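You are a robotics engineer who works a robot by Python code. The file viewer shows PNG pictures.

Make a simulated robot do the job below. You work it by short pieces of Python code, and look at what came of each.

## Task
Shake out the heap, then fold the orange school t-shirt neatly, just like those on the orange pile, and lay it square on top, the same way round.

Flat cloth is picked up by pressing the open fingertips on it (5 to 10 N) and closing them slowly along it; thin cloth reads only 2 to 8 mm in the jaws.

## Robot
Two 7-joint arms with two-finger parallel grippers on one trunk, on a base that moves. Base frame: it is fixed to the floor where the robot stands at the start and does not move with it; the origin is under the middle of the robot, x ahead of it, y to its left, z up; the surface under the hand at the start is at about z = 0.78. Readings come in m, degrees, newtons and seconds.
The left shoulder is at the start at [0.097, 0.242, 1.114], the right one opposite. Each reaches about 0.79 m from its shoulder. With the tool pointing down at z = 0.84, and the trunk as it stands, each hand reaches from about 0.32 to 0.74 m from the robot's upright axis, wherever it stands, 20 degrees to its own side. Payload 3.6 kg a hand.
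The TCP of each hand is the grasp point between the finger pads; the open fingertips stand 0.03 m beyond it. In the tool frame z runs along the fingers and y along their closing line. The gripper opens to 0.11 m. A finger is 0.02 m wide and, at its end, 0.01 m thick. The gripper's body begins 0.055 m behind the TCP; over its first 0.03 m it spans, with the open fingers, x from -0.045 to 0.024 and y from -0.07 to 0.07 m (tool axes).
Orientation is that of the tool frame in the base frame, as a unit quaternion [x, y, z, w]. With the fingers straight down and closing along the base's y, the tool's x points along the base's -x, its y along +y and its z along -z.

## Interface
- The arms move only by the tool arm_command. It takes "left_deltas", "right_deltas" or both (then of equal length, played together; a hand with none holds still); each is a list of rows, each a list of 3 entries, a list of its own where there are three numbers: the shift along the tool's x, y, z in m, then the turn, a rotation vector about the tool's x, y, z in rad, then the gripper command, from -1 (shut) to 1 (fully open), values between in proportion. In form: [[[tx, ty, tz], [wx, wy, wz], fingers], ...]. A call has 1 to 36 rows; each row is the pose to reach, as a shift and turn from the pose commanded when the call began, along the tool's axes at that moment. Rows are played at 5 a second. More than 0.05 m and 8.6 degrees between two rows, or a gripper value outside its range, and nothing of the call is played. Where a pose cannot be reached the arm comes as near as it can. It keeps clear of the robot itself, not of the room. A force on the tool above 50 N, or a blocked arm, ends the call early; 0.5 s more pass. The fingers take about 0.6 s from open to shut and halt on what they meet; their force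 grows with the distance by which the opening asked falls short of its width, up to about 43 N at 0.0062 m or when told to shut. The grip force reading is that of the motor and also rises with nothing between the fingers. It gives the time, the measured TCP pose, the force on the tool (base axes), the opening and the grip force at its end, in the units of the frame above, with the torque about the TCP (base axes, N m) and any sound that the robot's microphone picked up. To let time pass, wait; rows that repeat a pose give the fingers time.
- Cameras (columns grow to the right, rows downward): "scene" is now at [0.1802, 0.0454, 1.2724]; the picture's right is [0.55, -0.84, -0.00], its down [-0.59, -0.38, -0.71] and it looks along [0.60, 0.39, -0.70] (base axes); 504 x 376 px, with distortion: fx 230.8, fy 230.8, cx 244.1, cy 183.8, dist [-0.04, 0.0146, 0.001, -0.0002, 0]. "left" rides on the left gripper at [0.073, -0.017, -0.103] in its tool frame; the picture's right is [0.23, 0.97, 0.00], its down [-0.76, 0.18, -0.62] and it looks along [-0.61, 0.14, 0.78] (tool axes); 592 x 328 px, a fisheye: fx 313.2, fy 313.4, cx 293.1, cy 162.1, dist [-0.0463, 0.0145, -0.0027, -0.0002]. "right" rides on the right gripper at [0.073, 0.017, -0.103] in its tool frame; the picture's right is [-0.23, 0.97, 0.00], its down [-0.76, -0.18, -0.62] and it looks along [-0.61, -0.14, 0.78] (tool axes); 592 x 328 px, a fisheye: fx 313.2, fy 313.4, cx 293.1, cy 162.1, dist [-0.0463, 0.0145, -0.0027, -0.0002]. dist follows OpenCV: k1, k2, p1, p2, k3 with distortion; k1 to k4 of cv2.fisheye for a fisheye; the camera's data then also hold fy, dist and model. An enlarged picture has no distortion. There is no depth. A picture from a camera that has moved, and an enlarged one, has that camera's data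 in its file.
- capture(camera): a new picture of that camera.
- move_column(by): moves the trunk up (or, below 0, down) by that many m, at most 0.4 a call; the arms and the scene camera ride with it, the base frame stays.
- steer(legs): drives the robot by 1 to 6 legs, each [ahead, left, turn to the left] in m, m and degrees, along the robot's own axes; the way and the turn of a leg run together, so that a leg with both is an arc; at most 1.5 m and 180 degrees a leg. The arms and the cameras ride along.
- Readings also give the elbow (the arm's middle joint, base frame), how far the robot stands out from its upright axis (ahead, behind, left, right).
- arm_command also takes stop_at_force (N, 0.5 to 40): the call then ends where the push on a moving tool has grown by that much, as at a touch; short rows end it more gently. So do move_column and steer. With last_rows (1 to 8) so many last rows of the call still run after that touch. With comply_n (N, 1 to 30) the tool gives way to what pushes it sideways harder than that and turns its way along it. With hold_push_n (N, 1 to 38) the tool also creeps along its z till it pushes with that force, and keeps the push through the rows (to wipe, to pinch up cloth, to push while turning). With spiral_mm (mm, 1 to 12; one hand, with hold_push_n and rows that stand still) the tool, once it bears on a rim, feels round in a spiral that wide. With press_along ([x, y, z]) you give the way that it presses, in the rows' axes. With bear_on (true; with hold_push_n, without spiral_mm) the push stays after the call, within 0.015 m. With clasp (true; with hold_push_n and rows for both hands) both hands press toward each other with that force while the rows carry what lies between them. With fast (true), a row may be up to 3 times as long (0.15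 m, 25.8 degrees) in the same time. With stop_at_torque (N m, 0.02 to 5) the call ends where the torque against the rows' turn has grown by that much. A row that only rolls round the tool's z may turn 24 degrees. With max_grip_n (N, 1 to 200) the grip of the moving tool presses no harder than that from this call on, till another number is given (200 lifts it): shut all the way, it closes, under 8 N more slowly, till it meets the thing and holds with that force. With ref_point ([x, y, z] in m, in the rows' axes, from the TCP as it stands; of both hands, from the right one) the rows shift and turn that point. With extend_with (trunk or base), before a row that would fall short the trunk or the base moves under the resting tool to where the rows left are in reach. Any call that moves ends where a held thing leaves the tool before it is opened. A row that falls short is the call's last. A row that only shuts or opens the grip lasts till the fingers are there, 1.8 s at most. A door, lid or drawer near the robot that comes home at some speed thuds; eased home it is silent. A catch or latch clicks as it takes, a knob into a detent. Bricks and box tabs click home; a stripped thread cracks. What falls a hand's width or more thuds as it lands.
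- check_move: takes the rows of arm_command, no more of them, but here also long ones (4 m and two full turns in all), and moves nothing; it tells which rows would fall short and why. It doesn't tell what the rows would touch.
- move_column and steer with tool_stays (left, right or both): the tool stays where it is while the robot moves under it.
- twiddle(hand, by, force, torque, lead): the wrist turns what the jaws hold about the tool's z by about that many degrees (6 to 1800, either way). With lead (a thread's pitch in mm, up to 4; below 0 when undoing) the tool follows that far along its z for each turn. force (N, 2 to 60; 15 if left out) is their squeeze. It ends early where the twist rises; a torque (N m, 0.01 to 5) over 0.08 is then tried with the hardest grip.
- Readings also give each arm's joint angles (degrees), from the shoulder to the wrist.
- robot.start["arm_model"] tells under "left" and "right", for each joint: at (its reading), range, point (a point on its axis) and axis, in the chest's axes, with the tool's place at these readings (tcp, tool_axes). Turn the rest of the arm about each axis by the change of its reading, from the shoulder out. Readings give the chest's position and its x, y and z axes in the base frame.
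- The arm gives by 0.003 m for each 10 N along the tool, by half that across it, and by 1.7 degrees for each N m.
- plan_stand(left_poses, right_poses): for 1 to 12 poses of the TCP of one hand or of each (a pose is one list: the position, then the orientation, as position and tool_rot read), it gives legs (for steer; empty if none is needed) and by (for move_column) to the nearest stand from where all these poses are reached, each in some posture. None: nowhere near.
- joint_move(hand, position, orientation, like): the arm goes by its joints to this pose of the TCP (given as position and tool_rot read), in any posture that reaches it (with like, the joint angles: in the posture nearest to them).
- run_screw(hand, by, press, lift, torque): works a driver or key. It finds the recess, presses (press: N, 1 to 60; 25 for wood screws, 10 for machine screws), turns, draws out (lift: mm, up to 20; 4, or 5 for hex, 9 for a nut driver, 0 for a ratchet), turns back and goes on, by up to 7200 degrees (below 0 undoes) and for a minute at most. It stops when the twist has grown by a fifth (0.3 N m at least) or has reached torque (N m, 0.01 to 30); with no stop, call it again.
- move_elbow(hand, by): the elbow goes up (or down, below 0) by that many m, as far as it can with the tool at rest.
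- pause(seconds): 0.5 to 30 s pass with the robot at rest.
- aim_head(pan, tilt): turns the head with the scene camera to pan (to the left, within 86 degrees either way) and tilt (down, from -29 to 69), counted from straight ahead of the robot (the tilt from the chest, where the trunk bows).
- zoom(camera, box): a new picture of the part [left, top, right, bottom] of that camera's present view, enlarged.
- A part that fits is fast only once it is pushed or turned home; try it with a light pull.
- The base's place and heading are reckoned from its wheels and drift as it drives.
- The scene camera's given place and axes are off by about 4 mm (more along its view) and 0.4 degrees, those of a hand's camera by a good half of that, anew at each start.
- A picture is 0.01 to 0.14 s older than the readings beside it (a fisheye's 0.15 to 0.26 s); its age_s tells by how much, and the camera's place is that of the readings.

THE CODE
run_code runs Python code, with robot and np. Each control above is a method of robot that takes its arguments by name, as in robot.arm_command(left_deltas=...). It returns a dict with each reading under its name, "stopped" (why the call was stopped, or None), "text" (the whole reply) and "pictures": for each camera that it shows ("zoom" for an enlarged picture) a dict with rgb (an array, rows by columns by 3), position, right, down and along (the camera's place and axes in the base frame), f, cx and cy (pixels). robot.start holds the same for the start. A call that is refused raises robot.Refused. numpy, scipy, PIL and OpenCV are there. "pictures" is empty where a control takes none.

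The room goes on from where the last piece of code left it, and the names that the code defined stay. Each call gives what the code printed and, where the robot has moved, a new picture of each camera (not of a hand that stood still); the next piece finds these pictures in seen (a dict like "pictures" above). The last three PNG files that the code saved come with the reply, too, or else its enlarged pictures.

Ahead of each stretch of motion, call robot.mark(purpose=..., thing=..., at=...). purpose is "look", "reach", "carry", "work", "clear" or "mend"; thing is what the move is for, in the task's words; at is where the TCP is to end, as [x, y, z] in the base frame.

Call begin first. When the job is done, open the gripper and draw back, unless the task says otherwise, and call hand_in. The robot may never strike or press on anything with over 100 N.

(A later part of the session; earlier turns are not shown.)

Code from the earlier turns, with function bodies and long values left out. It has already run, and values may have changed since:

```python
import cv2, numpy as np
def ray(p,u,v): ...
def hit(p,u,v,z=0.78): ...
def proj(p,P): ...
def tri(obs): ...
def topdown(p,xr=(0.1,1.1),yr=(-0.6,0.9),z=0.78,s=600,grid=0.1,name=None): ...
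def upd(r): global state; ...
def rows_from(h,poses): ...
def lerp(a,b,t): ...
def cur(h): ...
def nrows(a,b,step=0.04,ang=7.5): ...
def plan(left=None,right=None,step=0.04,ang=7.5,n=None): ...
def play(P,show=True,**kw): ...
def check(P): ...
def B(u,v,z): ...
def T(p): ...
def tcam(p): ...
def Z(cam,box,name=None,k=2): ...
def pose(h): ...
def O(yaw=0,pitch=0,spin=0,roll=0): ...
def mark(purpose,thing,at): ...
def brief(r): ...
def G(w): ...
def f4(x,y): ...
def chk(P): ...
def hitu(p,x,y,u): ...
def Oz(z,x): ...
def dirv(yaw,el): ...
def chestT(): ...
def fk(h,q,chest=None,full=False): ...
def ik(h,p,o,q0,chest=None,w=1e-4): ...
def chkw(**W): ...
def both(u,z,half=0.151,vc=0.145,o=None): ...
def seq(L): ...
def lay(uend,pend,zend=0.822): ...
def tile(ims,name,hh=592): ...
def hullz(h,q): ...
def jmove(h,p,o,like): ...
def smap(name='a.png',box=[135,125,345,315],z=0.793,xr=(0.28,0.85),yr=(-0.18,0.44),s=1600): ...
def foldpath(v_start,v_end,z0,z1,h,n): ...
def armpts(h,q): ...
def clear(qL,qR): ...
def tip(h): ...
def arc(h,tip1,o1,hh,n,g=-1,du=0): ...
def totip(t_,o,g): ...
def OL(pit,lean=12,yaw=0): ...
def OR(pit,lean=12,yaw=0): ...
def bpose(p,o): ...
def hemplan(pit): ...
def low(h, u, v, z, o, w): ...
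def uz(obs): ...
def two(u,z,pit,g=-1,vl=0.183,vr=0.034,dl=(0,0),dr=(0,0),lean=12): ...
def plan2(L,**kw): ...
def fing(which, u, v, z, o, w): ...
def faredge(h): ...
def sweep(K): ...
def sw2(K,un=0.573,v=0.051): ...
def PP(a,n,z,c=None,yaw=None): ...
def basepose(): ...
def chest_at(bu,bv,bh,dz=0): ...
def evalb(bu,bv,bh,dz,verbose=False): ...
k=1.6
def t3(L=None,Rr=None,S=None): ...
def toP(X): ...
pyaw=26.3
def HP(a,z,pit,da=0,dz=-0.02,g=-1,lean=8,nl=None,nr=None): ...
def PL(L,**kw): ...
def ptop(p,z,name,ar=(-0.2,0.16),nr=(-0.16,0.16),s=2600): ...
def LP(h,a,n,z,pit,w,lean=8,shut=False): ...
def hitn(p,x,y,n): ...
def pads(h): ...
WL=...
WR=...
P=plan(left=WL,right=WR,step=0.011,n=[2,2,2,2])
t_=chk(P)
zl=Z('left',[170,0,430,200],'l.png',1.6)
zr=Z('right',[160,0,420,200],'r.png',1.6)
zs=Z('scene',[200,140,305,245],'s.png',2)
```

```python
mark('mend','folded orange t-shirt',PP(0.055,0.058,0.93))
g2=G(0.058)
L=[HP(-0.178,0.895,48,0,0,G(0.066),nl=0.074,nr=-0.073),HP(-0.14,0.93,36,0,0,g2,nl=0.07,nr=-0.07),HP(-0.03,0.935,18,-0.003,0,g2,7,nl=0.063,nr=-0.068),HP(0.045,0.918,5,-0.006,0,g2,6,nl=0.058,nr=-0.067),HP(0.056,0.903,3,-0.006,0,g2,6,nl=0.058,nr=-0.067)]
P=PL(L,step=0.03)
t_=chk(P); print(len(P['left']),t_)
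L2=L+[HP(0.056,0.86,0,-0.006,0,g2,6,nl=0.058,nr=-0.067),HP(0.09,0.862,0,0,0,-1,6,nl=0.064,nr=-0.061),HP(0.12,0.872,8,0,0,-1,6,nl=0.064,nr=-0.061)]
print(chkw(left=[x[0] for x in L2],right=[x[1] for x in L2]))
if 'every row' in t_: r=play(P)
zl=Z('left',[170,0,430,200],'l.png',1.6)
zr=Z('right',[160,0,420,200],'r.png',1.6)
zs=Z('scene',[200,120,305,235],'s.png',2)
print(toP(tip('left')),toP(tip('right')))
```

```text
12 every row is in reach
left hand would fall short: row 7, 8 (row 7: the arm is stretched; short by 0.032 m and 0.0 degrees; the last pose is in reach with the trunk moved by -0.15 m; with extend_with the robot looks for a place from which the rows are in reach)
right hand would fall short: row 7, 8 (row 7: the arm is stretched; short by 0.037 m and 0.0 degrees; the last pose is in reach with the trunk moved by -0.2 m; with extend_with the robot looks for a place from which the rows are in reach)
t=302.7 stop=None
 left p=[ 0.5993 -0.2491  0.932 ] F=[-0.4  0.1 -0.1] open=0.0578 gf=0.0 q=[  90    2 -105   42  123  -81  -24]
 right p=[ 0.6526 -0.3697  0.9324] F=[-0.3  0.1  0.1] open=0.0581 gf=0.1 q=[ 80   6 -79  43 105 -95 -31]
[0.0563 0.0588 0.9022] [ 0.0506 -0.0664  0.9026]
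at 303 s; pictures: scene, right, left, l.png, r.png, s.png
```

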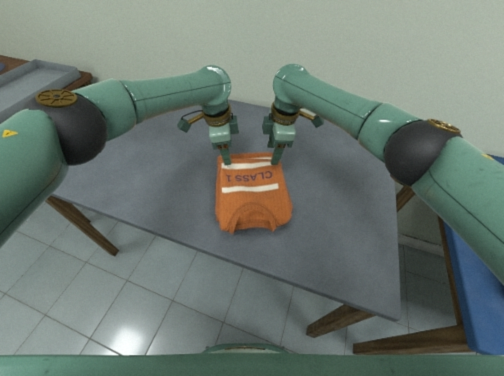

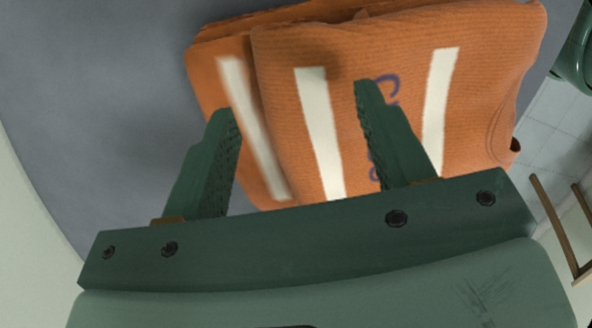

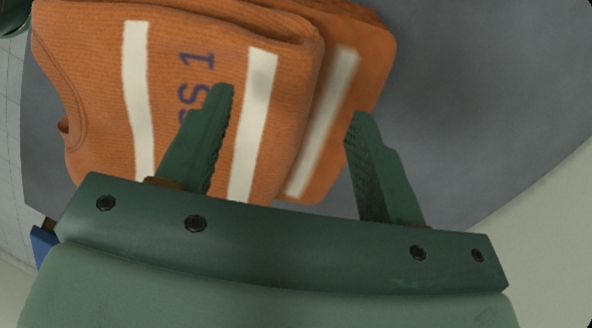

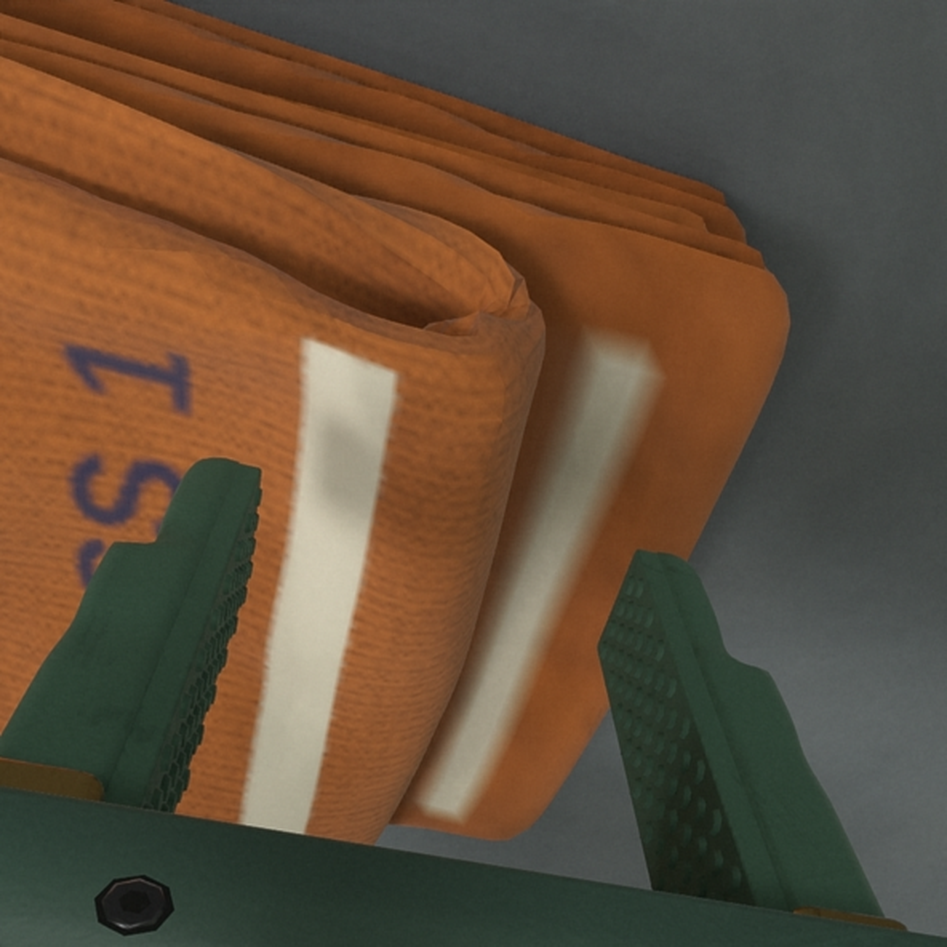

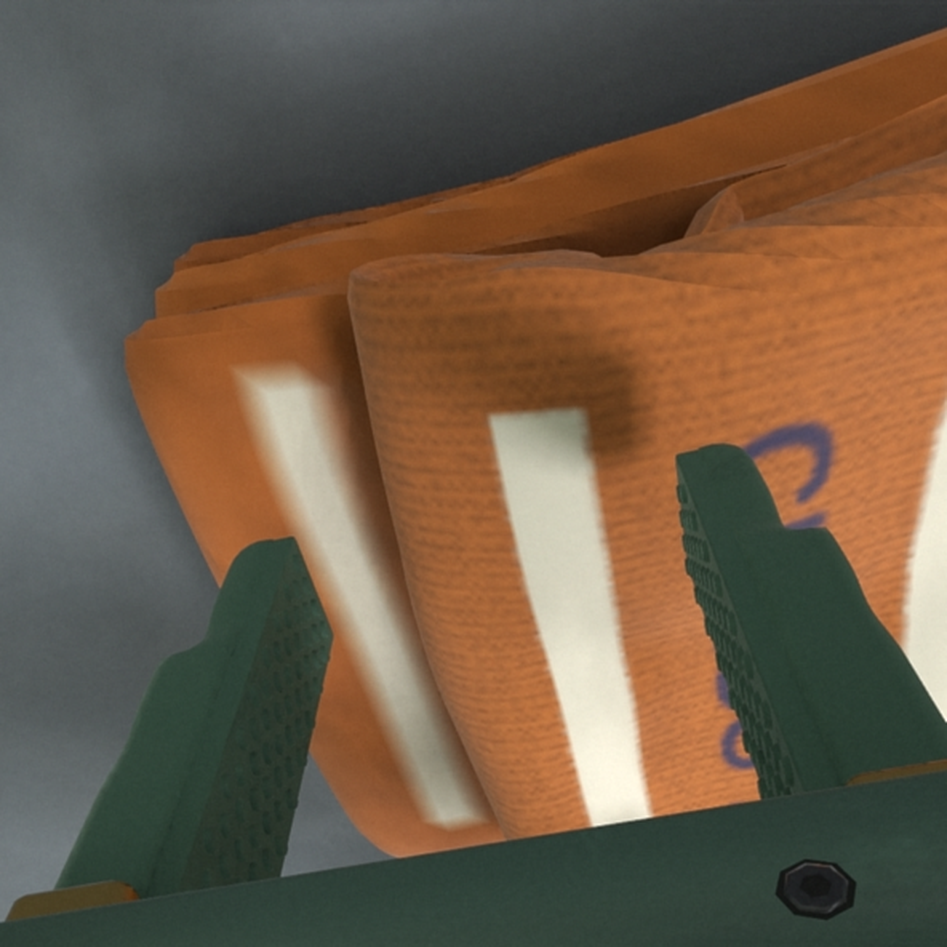

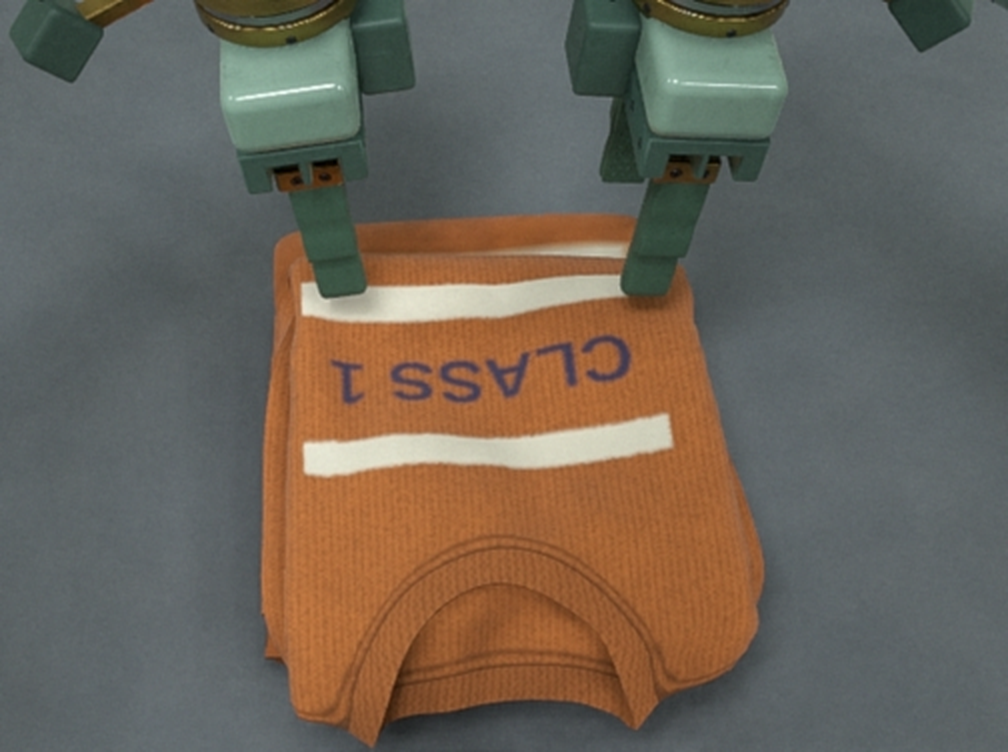

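```python
for n,a_ in dict(st2Lfar=((398,375),None,(302,283)),st2Lnear=((303,338),None,(302,314)),pileStL=((663,377),(440,828),None),pileStR=((462,820),(237,370),None)).items():
    X,e=t3(*a_); print(n,e,toP(X))
for z in (0.866,0.876):
    print(z,'L',[toP(hit(zl,x/k,y/k,z))[:2] for x,y in((543,320),(520,470),(480,630),(420,770))],'R',[toP(hit(zr,x/k,y/k,z))[:2] for x,y in((350,280),(375,460),(420,640),(490,800))])
print('st2R',toP(hit(zr,490/k,415/k,0.88)),toP(hit(zr,585/k,408/k,0.88)))
r=upd(robot.move_column(by=-0.16,tool_stays='both')); brief(r); print(r['chest position'])
print(toP(tip('left')),toP(tip('right')))
L2=[HP(0.056,0.86,0,-0.006,0,g2,6,nl=0.058,nr=-0.067),HP(0.09,0.862,0,0,0,-1,6,nl=0.064,nr=-0.061),HP(0.10,0.862,0,0,0,-1,6,nl=0.064,nr=-0.061),HP(0.13,0.872,10,0,0,-1,6,nl=0.064,nr=-0.061)]
print(chkw(left=[x[0] for x in L2],right=[x[1] for x in L2]))
```

```text
st2Lfar [0.0003 0.0003] [0.0439 0.0793 0.8869]
st2Lnear [0.0003 0.0003] [0.0288 0.0799 0.8827]
pileStL [0.0004 0.0004] [0.099  0.0704 0.846 ]
pileStR [0.0029 0.0029] [ 0.0974 -0.0808  0.8449]
0.866 L [array([0.0679, 0.0839]), array([0.0722, 0.0551]), array([0.0749, 0.0143]), array([ 0.0716, -0.035 ])] R [array([ 0.0676, -0.0993]), array([ 0.0738, -0.0667]), array([ 0.0777, -0.0214]), array([0.0748, 0.0364])]
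0.876 L [array([0.0658, 0.0878]), array([0.0698, 0.0608]), array([0.0723, 0.0225]), array([ 0.0692, -0.0237])] R [array([ 0.0652, -0.1027]), array([ 0.071 , -0.0721]), array([ 0.0746, -0.0297]), array([0.0719, 0.0245])]
st2R [ 0.0486 -0.0782  0.88  ] [ 0.033 -0.076  0.88 ]
t=305.8 stop=None
 left p=[ 0.5995 -0.249   0.9324] F=[-0.  -0.1  0. ] open=0.0578 gf=0.1 q=[ 118   14 -104   72  134  -93   -2]
 right p=[ 0.6532 -0.3696  0.9319] F=[ 0.2 -0.1 -0.1] open=0.0581 gf=0.1 q=[ 103   19  -78   73  125 -115   -3]
[0.3022, -0.404, 1.0807]
[0.0568 0.0589 0.9026] [ 0.0512 -0.0667  0.9021]
every row is in reach
at 306 s; pictures: scene
```

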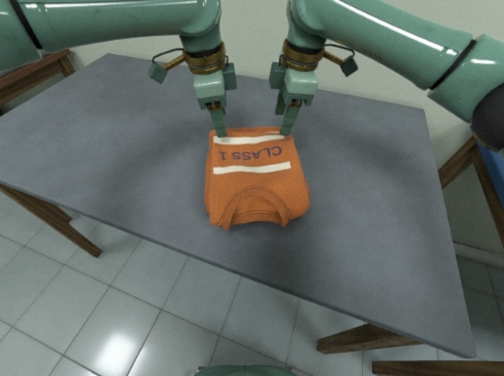

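```python
for z in (0.838,0.845):
    print(z,'L far',[toP(hit(zl,x/k,y/k,z))[:2] for x,y in((790,310),(742,460),(690,560),(550,815))],'R far',[toP(hit(zr,x/k,y/k,z))[:2] for x,y in((125,340),(200,550),(350,825))])
    print('  L side',[toP(hit(zl,x/k,y/k,z))[:2] for x,y in((765,268),(560,215),(490,838))],'R side',[toP(hit(zr,x/k,y/k,z))[:2] for x,y in((150,320),(340,295),(410,857))])
zs=Z('scene',[195,110,320,240],'s.png',2)
ptop(zs,0.87,'t.png')
print('my sides L',[toP(hit(zl,x/k,y/k,0.875))[:2] for x,y in((420,330),(200,225),(0,160))],'low',[toP(hit(zl,x/k,y/k,0.855))[:2] for x,y in((500,255),(300,175),(0,58))])
print('my sides R',[toP(hit(zr,x/k,y/k,0.868))[:2] for x,y in((400,255),(650,255),(940,160))])
```

```text
0.838 L far [array([0.1218, 0.0857]), array([0.1274, 0.0524]), array([0.1272, 0.024 ]), array([ 0.1239, -0.0798])] R far [array([ 0.1231, -0.0886]), array([ 0.1306, -0.0372]), array([0.1298, 0.0729])]
  L side [array([0.1131, 0.0921]), array([0.0713, 0.0926]), array([ 0.1081, -0.0955])] R side [array([ 0.1161, -0.0913]), array([ 0.0772, -0.0877]), array([0.1156, 0.0935])]
0.845 L far [array([0.1185, 0.088 ]), array([0.1239, 0.0559]), array([0.1237, 0.0285]), array([ 0.1205, -0.0714])] R far [array([ 0.1195, -0.091 ]), array([ 0.1268, -0.0415]), array([0.126 , 0.0645])]
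  L side [array([0.1102, 0.0941]), array([0.0699, 0.0945]), array([ 0.1053, -0.0866])] R side [array([ 0.1129, -0.0935]), array([ 0.0754, -0.0901]), array([0.1124, 0.0843])]
my sides L [array([0.0469, 0.0815]), array([0.0116, 0.0899]), array([-0.0165,  0.0925])] low [array([0.0596, 0.0889]), array([0.0243, 0.0939]), array([-0.0216,  0.0999])]
my sides R [array([ 0.0581, -0.102 ]), array([ 0.0193, -0.0933]), array([-0.0239, -0.0975])]
at 306 s; pictures: s.png, t.png
```

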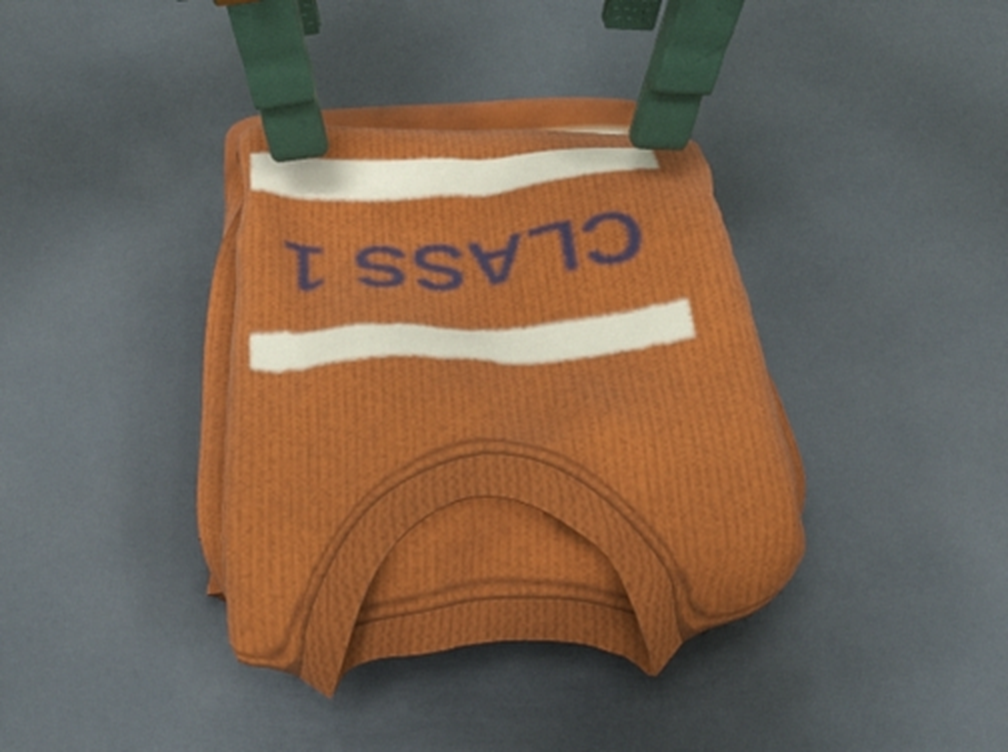

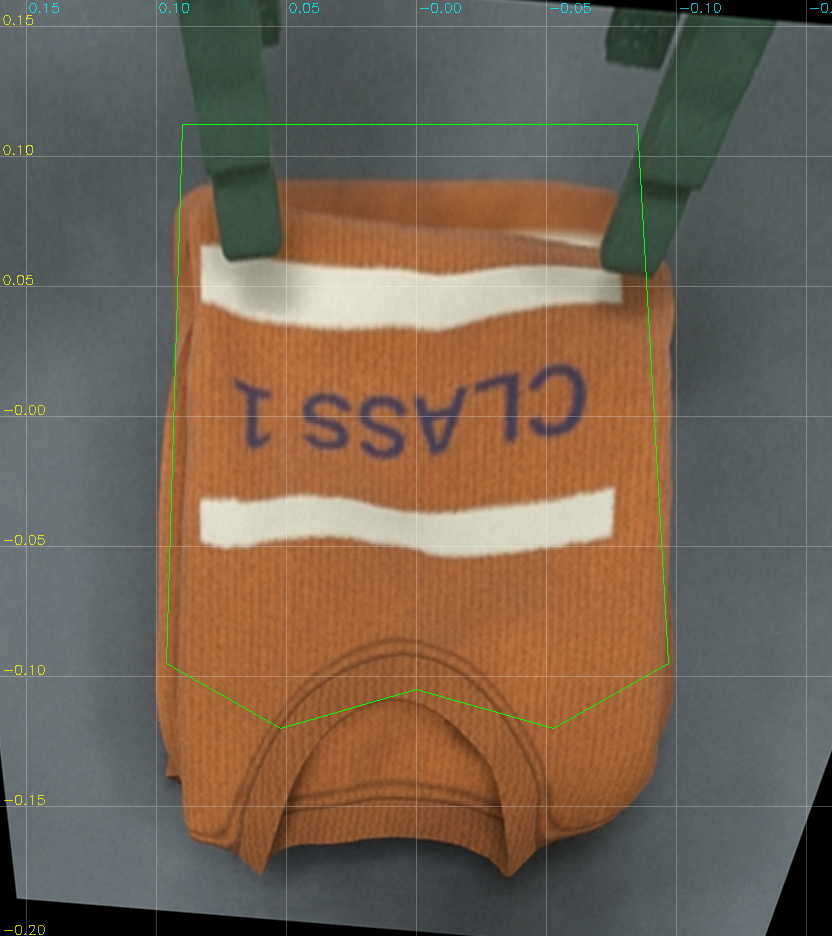

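```python
def FP(h,a,n,z,pit,w,lean=5,shut=False):
    # pad edge of the near finger at (a,n,z)
    o=(OL if h=='left' else OR)(pit,lean,pyaw); P_=PP(a,n,z)
    p,o,g=fing('near',P_[0],P_[1],P_[2],o,w)
    return p,o,(-1 if shut else g)
mark('mend','folded orange t-shirt',PP(0.07,0.056,0.892))
nl_,nr_=0.056,-0.069
K=[(0.043,0.893,0,0.054),(0.045,0.876,-2,0.052),(0.046,0.865,-4,0.050),(0.049,0.864,-5,0.040),(0.053,0.864,-6,0.028)]
P=plan(left=[FP('left',a,nl_,z,p,w_) for a,z,p,w_ in K],right=[FP('right',a-0.001,nr_,z,p,w_) for a,z,p,w_ in K],step=0.009,n=[0,0,0,1,2])
t_=chk(P); print(len(P['left']),t_)
if 'every row' in t_: r=play(P)
zl=Z('left',[220,10,400,170],'l.png',1.6)
zr=Z('right',[190,10,370,170],'r.png',1.6)
zs=Z('scene',[195,110,320,240],'s.png',2)
```

```text
11 every row is in reach
t=308.4 stop=None
 left p=[ 0.6144 -0.2452  0.8924] F=[0.  0.  0.3] open=0.0283 gf=0.1 q=[ 111    7 -103   54  142 -101   -9]
 right p=[ 0.6705 -0.3627  0.8922] F=[-0.2  0.2  0.3] open=0.0283 gf=0.0 q=[ 101   11  -79   54  128 -119  -11]
at 310 s; pictures: scene, right, left, l.png, r.png, s.png
```

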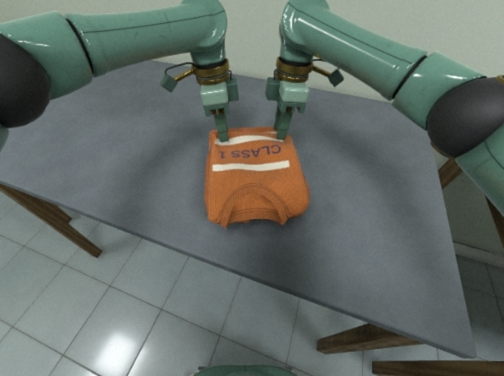

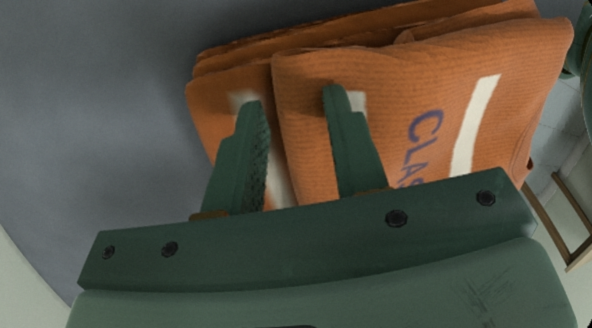

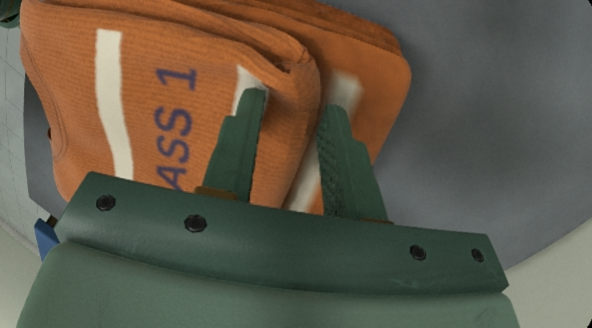

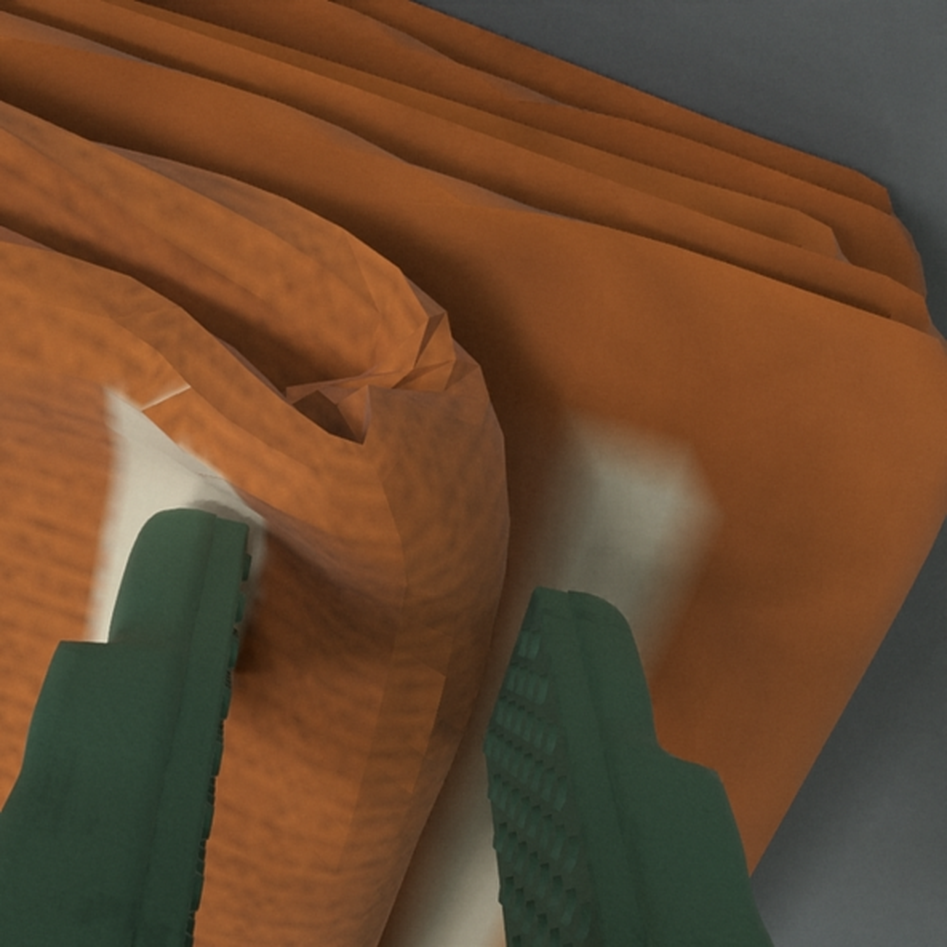

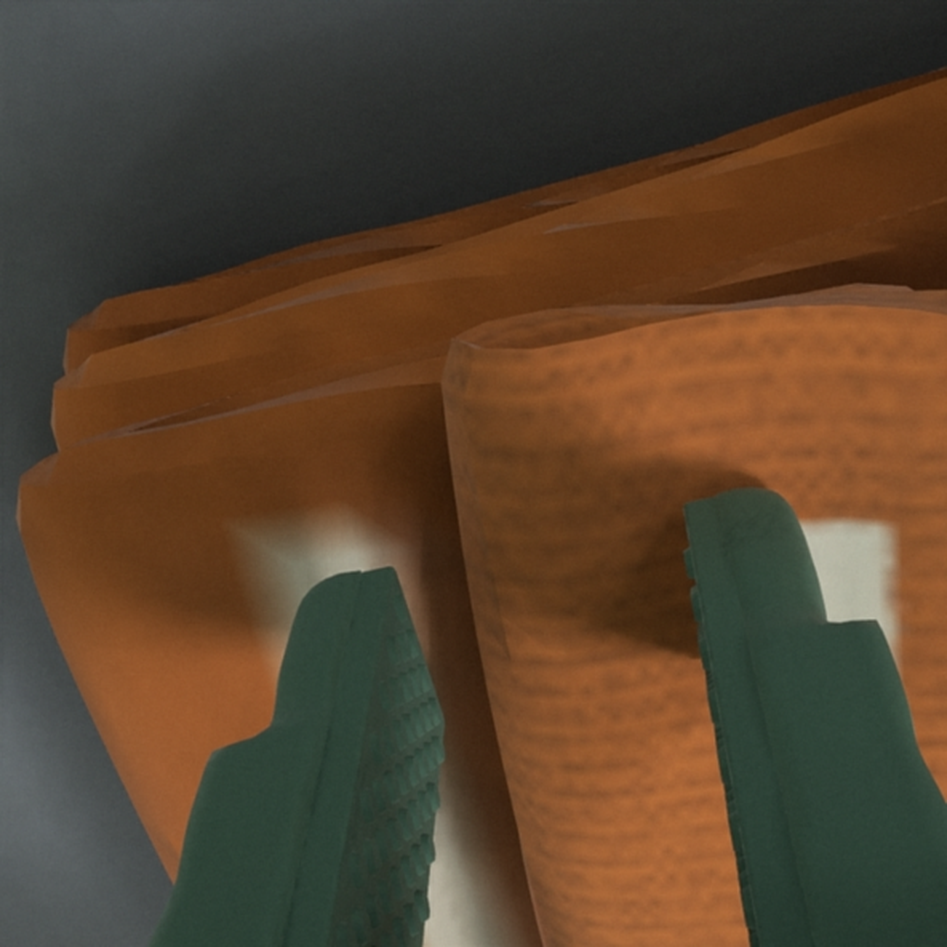

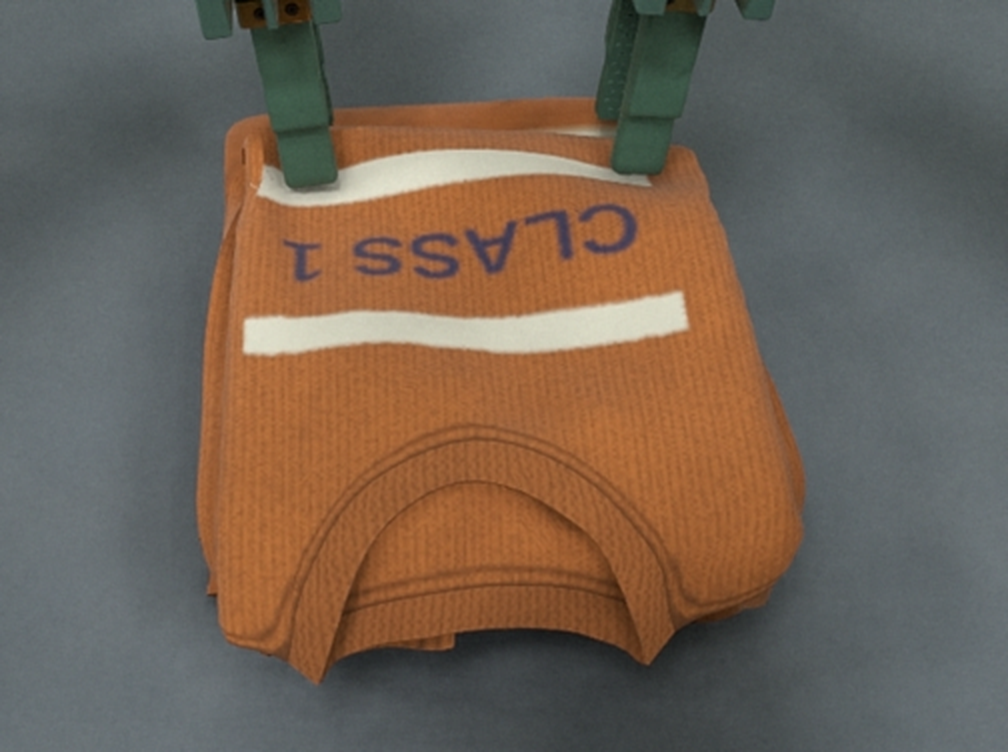

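```python
K=[(0.053,0.860,-7,0.028,0),(0.053,0.8595,-8,0.020,0),(0.054,0.8595,-8,0.013,0),(0.055,0.860,-8,0.008,1)]
P=plan(left=[FP('left',a,nl_,z,p,w_,shut=bool(s_)) for a,z,p,w_,s_ in K],right=[FP('right',a-0.001,nr_,z-0.001,p,w_,shut=bool(s_)) for a,z,p,w_,s_ in K],step=0.009)
r=play(P)
zl=Z('left',[220,10,400,170],'l.png',1.6)
zr=Z('right',[190,10,370,170],'r.png',1.6)
zs=Z('scene',[195,110,320,240],'s.png',2)
print(toP(tip('left')),toP(tip('right')))
```

```text
t=314.6 stop=None
 left p=[ 0.6081 -0.2483  0.8899] F=[ 0.3 -0.3  2.8] open=0.0074 gf=18.5 q=[ 111    7 -103   54  143 -103   -8]
 right p=[ 0.665  -0.3658  0.8878] F=[0.2 0.2 0.2] open=0.0000 gf=33.2 q=[ 100   10  -80   52  131 -122  -10]
[0.059  0.0563 0.8603] [ 0.0578 -0.0692  0.8582]
at 315 s; pictures: scene, right, left, l.png, r.png, s.png
```

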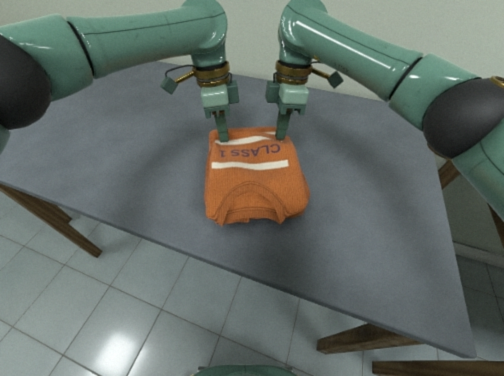

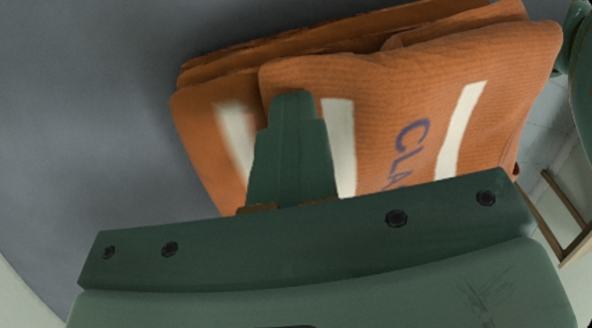

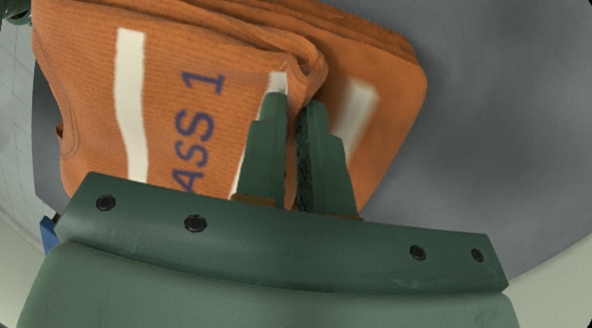

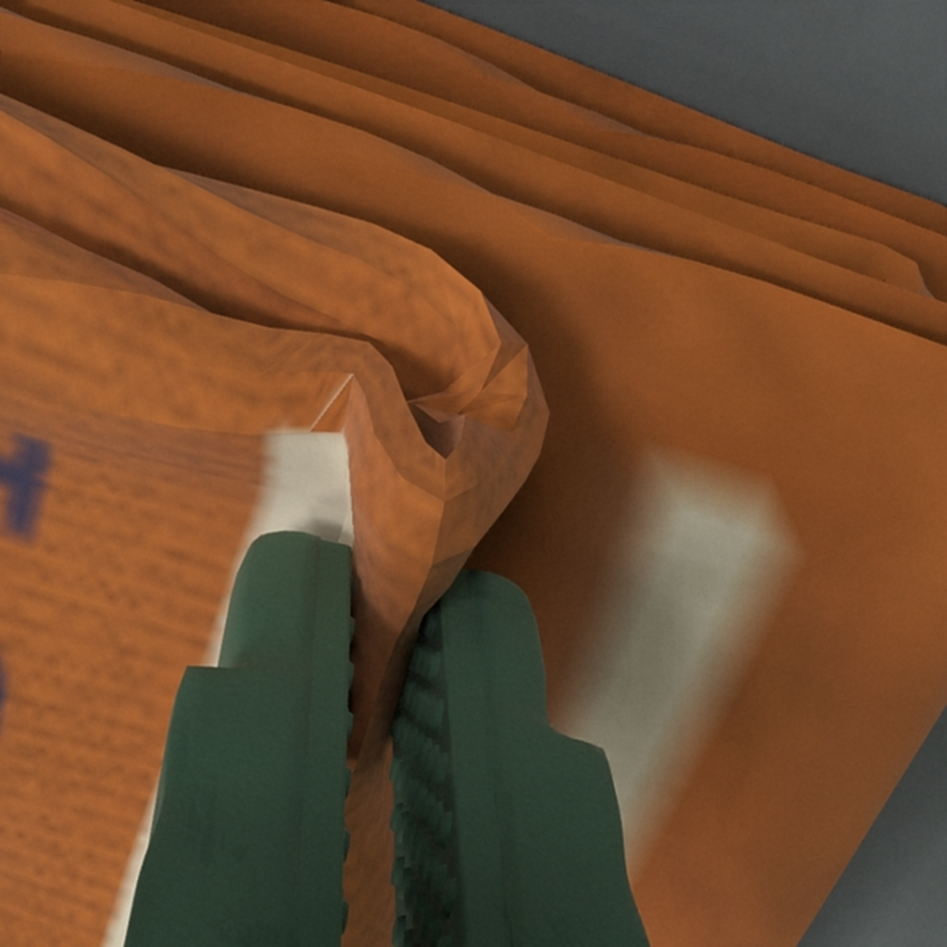

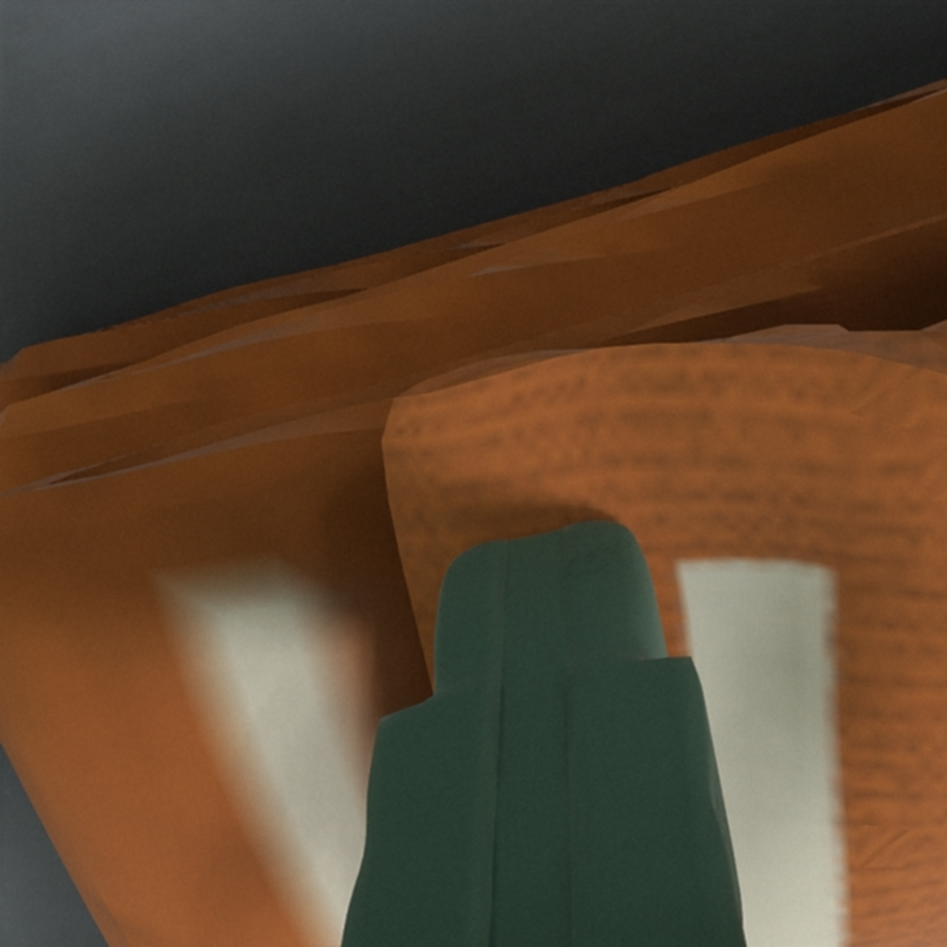

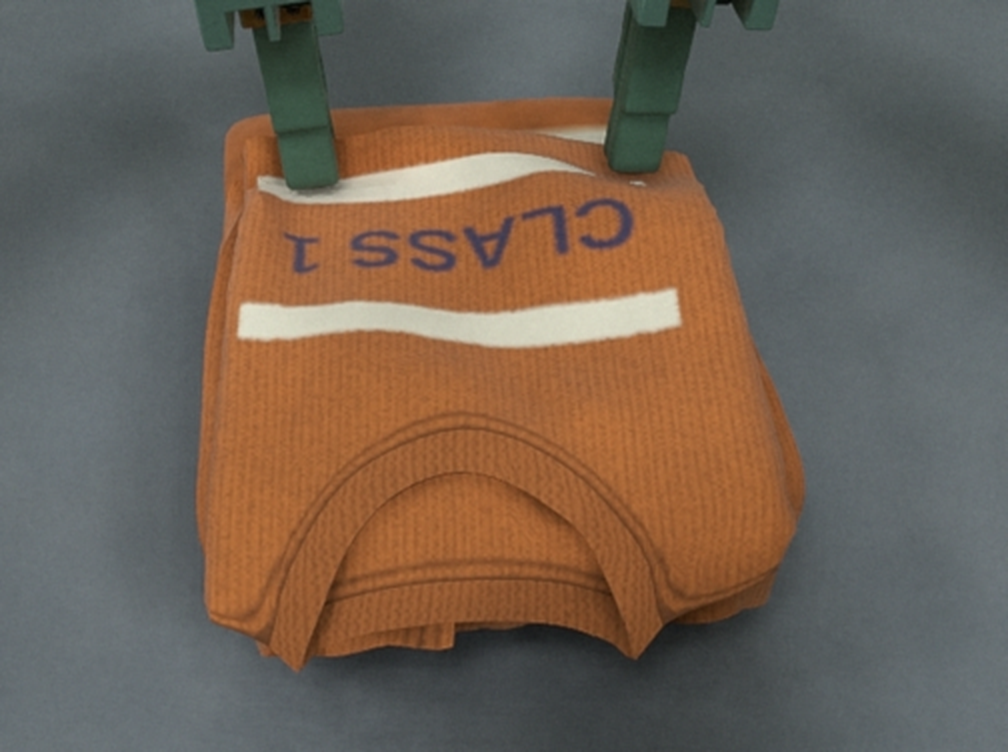

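```python
nr_=-0.064
K=[(0.054,0.876,-8,0.012),(0.044,0.877,-10,0.046),(0.043,0.863,-11,0.046)]
P=plan(right=[FP('right',a,nr_,z,p,w_,lean=1) for a,z,p,w_ in K],step=0.009,n=[0,2,0])
t_=chk(P); print(len(P['right']),t_)
print(chkw(right=[FP('right',0.043,nr_,0.856,-11,0.046,lean=1),FP('right',0.043,nr_,0.853,-19,0.012,lean=1),FP('right',0.075,nr_,0.858,-10,0.008,lean=3),FP('right',0.115,nr_,0.862,0,0.008,lean=3)]))
if 'every row' in t_:
    r=play(P)
    r=play(plan(right=[FP('right',0.043,nr_,0.850,-11,0.046,lean=1)],step=0.0025),stop_at_force=2.0)
zr=Z('right',[190,10,370,170],'r.png',1.6)
p,o=pose('right'); y=o.apply([0,1,0]); y=y if y[0]>0 else -y
print('far',toP(tip('right')+y*0.023),'near',toP(tip('right')-y*0.023))
```

```text
7 every row is in reach
every row is in reach
t=316.5 stop=None
 left p=[ 0.6081 -0.2485  0.8901] F=[-0.  -0.1  2.6] open=0.0074 gf=18.5 q=[ 111    7 -103   54  143 -103   -8]
 right p=[ 0.6696 -0.3553  0.8884] F=[0.  0.1 0.3] open=0.0461 gf=0.0 q=[ 102    2  -81   39  133 -127  -12]
t=318.1 stop=stopped in row 5 (right hand): the force on the tool changed by as much as was asked; the commanded pose now lies on the row's line, as far along as the tool got
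 left p=[ 0.608  -0.2485  0.8906] F=[-0.4  0.1  1.7] open=0.0074 gf=18.9 q=[ 111    7 -103   54  143 -103   -8]
 right p=[ 0.6703 -0.3549  0.8812] F=[-0.3  0.1  0.8] open=0.0461 gf=0.1 q=[ 101    1  -81   37  132 -127  -13]
far [ 0.0884 -0.0639  0.8473] near [ 0.0433 -0.0637  0.8563]
at 318 s; pictures: scene, right, r.png
```

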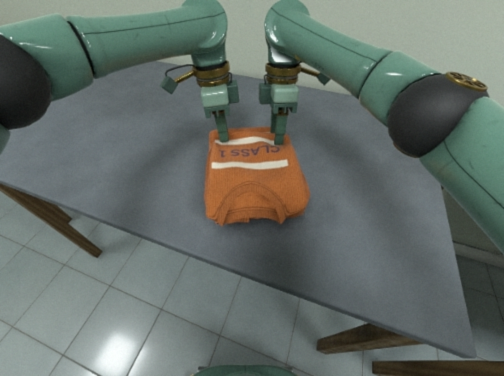

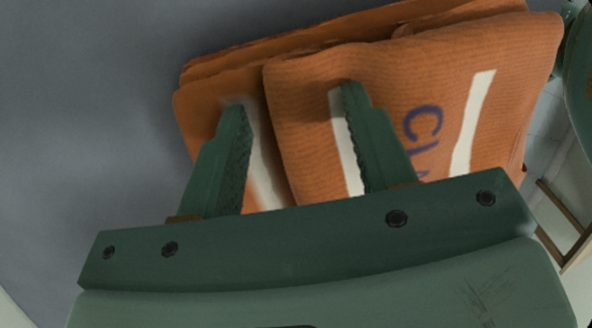

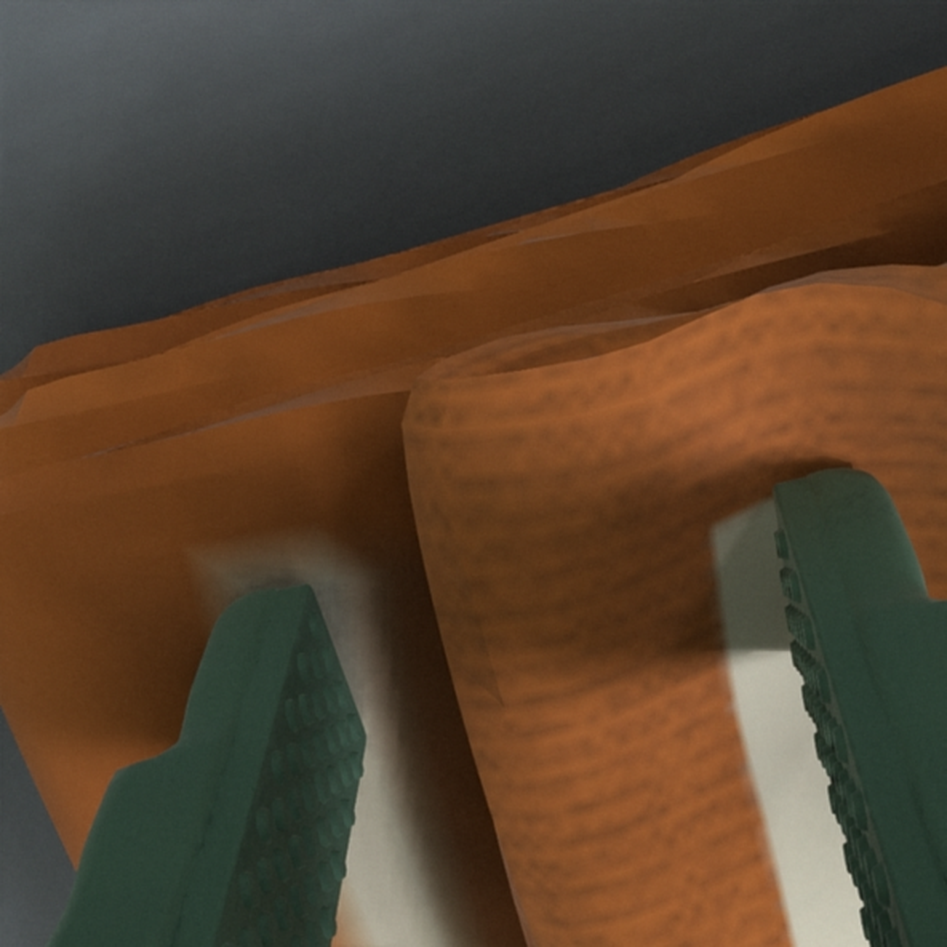

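```python
def FF(h,a,n,z,pit,w,lean=1,shut=False):
    o=(OL if h=='left' else OR)(pit,lean,pyaw); P_=PP(a,n,z)
    p,o,g=fing('far',P_[0],P_[1],P_[2],o,w)
    return p,o,(-1 if shut else g)
K=[(0.039,-11.5,0.8478,0),(0.032,-13,0.8481,0),(0.025,-15,0.8485,0),(0.018,-17,0.849,0),(0.011,-19,0.850,1)]
r=play({'right':[FF('right',0.044+w_*np.cos(np.radians(p_)),nr_,z,p_,w_,shut=bool(s_)) for w_,p_,z,s_ in K]})
zr=Z('right',[190,10,370,170],'r.png',1.6)
zs=Z('scene',[195,110,320,240],'s.png',2)
print(toP(tip('left')),toP(tip('right')))
```

```text
t=319.6 stop=None
 left p=[ 0.6081 -0.2485  0.8905] F=[ 0.  -0.4  2.1] open=0.0074 gf=18.3 q=[ 111    7 -103   54  143 -103   -8]
 right p=[ 0.659  -0.3619  0.8811] F=[1.6 0.9 2.5] open=0.0079 gf=8.0 q=[ 102   -4  -81   26  141 -137  -12]
[0.0589 0.0561 0.8609] [ 0.0488 -0.0649  0.8527]
at 320 s; pictures: scene, right, r.png, s.png
```

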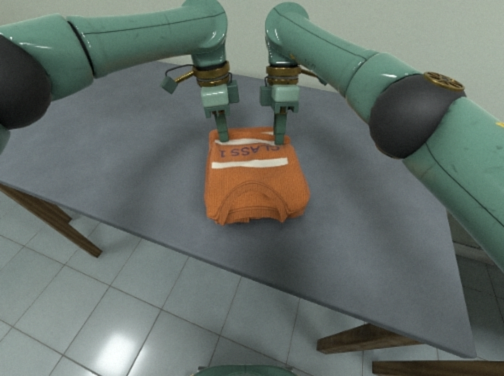

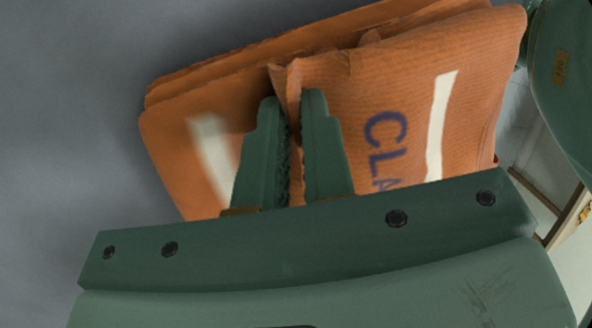

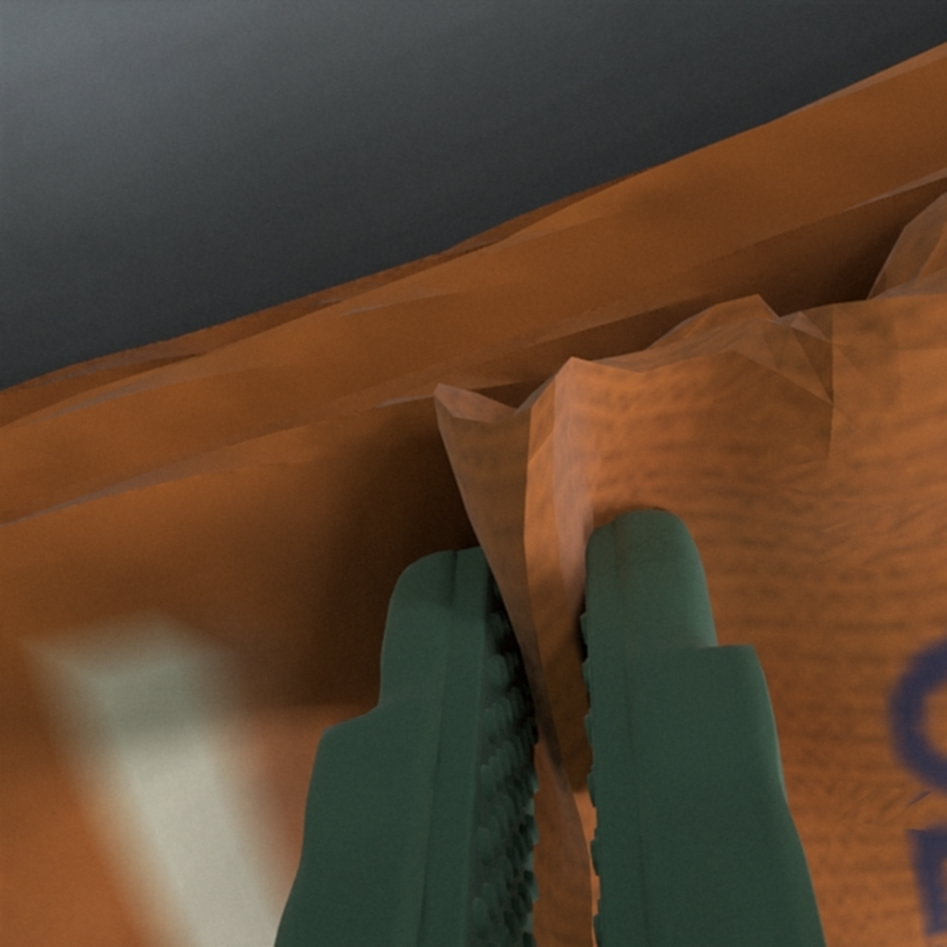

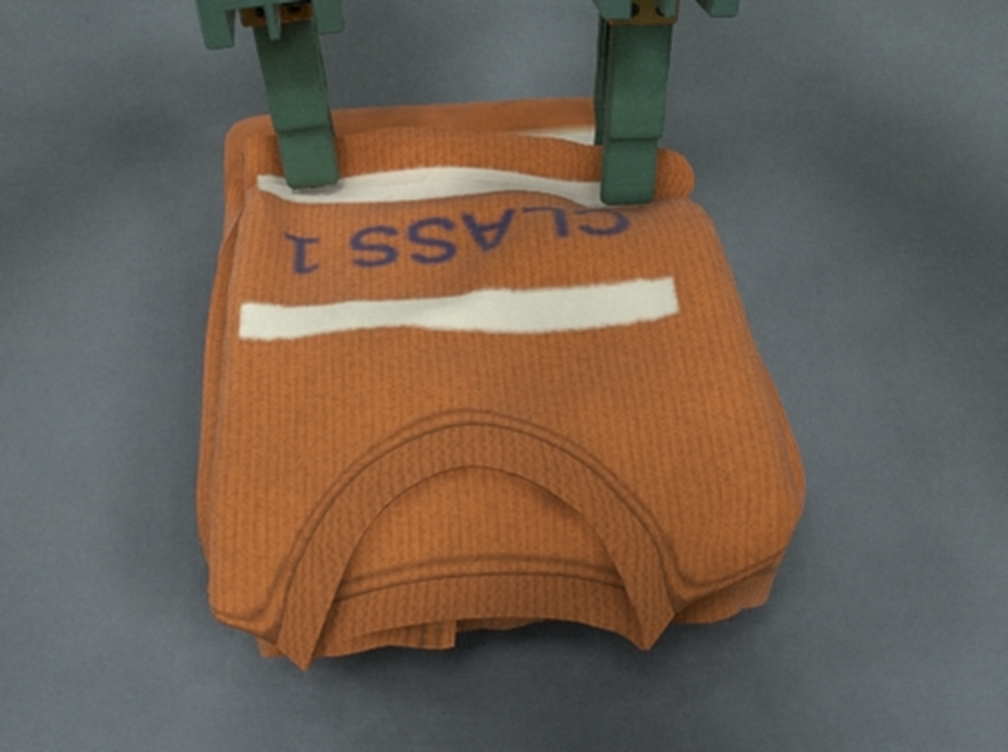

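```python
mark('carry','folded orange t-shirt',PP(0.10,0.061,0.897))
def TP(h,a,n,z,pit,lean,g=-1): return totip(PP(a,n,z),(OL if h=='left' else OR)(pit,lean,pyaw),g)
WL=[TP('left',0.064,0.0565,0.867,-8,5),TP('left',0.100,0.061,0.867,-6,4)]
WR=[TP('right',0.056,-0.064,0.863,-15,2),TP('right',0.093,-0.060,0.866,-7,3)]
P=plan(left=WL,right=WR,step=0.007)
t_=chk(P); print(len(P['right']),t_)
if 'every row' in t_: r=play(P)
zl=Z('left',[100,0,440,200],'l.png',1.6)
zr=Z('right',[150,0,500,200],'r.png',1.6)
zs=Z('scene',[195,105,320,235],'s.png',2)
print(toP(tip('left')),toP(tip('right')))
```

```text
8 every row is in reach
t=322.6 stop=None
 left p=[ 0.6414 -0.2268  0.8958] F=[-0.5 -0.4  0. ] open=0.0070 gf=17.8 q=[ 109   -1 -101   34  143 -109  -16]
 right p=[ 0.6913 -0.3402  0.8942] F=[-0.2  0.1  0.1] open=0.0076 gf=6.7 q=[ 103   -5  -79   24  127 -122  -24]
[0.0993 0.0611 0.8661] [ 0.0931 -0.0588  0.8645]
at 323 s; pictures: scene, right, left, l.png, r.png, s.png
```

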